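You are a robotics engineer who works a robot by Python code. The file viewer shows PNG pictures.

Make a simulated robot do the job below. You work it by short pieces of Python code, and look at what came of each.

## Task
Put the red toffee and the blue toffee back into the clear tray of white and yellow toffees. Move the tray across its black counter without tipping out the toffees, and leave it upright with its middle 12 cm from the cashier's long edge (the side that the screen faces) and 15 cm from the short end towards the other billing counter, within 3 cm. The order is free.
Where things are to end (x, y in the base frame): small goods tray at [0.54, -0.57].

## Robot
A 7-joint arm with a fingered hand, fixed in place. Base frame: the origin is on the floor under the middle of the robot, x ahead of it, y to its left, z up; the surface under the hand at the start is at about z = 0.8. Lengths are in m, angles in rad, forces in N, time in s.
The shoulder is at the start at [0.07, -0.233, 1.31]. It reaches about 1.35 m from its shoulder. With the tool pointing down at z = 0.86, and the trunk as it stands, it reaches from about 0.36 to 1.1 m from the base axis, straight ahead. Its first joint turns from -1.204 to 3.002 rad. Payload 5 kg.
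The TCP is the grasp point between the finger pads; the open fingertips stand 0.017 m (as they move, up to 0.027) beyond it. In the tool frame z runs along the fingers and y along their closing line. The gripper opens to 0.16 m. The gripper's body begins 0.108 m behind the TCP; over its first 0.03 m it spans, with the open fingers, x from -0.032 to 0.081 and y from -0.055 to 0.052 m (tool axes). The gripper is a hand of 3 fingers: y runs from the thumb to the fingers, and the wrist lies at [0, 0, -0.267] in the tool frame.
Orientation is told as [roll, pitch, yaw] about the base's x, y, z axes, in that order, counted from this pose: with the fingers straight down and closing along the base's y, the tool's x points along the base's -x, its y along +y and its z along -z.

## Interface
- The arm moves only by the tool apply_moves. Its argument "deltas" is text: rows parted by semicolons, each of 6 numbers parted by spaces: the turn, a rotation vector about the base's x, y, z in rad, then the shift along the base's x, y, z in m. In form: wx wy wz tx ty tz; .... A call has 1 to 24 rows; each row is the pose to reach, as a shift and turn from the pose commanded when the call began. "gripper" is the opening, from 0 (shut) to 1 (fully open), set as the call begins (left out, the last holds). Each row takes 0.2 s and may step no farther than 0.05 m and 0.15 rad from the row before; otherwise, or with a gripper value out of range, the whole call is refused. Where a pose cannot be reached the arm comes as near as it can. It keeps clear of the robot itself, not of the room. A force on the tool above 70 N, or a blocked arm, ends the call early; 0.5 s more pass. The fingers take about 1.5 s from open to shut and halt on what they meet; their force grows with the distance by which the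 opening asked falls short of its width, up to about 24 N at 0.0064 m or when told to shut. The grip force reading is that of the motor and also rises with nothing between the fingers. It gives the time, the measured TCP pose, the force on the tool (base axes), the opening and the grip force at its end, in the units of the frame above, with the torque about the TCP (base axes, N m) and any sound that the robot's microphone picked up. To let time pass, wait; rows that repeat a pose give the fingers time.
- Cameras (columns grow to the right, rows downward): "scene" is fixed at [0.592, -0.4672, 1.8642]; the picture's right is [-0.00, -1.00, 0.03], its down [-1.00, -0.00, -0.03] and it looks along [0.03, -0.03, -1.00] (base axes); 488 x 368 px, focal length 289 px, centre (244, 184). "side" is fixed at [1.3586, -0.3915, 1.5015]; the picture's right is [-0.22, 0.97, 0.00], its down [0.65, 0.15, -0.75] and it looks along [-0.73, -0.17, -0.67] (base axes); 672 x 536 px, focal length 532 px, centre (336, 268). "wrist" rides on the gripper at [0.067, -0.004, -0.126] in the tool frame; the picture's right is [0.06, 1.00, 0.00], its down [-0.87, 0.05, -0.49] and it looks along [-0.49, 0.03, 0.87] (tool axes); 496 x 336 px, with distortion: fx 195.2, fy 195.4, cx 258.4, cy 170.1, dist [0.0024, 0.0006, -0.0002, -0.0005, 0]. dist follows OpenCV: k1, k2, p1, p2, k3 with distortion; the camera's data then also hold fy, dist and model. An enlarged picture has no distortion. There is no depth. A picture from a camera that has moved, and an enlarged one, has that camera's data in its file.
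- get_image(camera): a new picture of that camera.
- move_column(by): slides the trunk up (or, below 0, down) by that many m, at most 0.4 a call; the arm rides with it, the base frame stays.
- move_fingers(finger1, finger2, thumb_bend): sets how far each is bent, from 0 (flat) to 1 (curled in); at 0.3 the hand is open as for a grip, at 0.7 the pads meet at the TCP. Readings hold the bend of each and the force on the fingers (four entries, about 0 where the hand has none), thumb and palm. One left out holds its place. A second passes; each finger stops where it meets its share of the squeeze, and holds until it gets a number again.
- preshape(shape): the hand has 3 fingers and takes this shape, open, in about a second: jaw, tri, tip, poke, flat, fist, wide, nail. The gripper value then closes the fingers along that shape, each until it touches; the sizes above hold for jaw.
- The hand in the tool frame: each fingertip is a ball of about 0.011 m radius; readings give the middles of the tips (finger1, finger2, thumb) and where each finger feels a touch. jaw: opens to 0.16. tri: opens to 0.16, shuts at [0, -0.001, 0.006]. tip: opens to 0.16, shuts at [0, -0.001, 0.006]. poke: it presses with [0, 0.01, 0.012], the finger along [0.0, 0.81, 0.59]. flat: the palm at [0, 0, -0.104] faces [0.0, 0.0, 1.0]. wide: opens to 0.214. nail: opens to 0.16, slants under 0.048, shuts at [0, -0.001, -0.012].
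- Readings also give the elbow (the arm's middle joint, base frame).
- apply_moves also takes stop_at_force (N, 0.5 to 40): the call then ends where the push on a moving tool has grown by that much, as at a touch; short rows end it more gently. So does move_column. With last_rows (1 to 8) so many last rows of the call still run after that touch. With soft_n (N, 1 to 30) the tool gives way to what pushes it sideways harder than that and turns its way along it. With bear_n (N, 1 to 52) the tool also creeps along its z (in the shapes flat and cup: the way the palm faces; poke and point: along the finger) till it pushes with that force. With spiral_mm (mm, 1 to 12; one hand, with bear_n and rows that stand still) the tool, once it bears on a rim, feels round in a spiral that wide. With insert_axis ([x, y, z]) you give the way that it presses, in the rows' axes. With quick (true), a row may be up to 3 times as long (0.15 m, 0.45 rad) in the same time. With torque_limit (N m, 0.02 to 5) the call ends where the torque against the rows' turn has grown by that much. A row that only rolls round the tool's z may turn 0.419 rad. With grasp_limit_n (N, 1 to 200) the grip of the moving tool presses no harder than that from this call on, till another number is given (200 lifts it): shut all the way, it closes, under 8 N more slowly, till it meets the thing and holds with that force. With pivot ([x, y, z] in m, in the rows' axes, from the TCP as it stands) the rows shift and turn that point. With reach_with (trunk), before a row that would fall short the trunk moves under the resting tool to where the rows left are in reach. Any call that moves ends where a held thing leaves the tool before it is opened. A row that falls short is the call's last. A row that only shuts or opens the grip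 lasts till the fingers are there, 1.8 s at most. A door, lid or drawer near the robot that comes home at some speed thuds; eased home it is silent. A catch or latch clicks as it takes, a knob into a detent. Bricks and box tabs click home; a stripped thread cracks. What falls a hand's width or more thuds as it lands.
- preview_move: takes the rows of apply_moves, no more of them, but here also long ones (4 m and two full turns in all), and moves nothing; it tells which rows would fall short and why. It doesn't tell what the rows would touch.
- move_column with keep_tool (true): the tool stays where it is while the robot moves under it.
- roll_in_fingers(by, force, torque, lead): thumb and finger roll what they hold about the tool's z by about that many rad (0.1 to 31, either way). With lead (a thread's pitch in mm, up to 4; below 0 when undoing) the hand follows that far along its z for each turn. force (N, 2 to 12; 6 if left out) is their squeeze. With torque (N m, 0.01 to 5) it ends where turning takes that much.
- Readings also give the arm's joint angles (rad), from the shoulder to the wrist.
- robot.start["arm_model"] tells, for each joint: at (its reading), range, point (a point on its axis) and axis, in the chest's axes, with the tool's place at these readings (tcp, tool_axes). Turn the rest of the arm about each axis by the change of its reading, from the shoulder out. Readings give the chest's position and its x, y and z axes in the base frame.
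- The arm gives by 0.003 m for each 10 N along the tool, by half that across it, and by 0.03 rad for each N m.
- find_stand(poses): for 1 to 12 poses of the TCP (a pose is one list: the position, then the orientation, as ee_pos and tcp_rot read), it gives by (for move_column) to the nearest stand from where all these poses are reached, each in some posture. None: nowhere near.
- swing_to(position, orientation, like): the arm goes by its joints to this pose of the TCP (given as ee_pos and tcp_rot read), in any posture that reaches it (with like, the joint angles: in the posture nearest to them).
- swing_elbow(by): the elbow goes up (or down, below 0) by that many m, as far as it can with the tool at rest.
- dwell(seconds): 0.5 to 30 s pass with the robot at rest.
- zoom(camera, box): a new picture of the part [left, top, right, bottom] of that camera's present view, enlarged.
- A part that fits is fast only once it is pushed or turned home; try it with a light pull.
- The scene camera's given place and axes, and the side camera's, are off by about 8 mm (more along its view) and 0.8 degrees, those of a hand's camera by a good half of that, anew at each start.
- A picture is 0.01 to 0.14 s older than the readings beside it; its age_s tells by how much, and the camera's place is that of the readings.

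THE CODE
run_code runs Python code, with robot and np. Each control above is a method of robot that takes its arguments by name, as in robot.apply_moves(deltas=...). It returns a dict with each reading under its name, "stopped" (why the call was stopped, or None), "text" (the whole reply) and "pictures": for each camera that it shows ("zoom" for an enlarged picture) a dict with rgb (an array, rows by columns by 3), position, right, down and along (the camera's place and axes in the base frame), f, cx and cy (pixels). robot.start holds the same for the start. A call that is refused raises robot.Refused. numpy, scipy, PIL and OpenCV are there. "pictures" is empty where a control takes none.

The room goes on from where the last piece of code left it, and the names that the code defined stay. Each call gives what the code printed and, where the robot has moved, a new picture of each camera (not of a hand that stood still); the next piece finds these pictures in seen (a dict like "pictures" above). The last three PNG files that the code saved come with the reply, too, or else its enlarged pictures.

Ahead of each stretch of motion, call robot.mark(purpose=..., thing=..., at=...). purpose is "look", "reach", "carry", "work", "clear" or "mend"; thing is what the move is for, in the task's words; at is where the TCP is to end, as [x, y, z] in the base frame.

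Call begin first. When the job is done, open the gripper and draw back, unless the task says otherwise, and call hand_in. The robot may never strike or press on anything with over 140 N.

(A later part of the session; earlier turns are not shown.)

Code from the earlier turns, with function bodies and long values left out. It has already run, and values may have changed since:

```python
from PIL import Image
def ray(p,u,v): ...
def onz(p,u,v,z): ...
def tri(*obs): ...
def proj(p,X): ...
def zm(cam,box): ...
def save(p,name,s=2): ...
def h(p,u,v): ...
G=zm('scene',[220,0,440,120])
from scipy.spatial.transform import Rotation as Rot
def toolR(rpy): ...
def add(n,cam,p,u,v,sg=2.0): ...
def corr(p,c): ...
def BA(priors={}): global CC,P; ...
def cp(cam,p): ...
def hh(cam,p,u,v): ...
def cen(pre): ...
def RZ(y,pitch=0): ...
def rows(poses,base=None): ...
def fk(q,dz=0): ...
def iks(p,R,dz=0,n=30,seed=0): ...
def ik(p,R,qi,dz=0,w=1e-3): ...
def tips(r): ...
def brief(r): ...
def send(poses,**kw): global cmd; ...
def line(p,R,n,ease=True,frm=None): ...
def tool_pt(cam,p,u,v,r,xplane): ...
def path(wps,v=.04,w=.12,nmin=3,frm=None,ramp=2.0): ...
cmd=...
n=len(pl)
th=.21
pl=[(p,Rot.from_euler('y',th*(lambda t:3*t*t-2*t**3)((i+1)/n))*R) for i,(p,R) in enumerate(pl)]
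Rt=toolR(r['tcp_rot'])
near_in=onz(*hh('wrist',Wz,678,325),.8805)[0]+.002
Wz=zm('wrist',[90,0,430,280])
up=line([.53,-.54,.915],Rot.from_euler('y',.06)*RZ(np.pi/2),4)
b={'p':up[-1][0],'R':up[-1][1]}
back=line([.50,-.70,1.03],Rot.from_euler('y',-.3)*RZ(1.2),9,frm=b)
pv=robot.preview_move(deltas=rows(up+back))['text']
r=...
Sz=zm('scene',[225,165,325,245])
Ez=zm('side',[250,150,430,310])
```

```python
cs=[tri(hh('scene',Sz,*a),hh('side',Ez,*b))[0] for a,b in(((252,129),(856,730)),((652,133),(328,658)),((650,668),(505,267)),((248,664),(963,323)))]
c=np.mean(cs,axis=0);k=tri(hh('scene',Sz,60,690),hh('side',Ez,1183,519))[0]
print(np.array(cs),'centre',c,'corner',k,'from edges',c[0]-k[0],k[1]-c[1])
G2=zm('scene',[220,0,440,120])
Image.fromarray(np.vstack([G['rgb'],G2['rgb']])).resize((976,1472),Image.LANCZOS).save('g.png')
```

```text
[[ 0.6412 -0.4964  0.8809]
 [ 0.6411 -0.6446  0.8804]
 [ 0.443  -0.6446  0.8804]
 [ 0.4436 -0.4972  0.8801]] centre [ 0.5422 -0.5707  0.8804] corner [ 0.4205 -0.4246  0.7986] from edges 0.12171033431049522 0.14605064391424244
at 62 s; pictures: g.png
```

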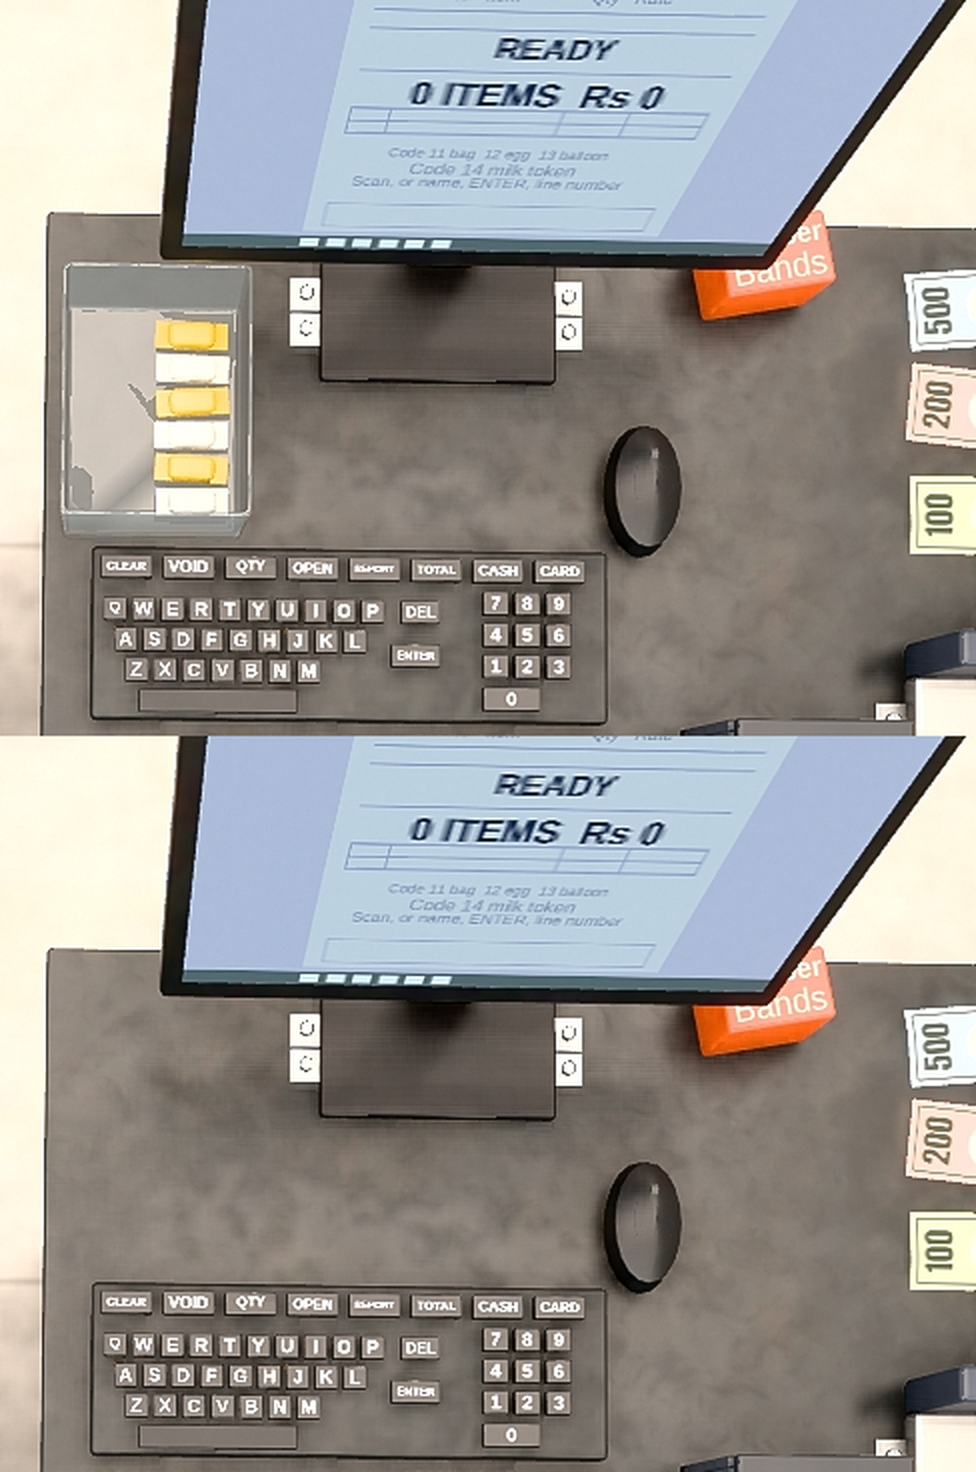

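Request:
hand_in()

```text
Handed in.
```

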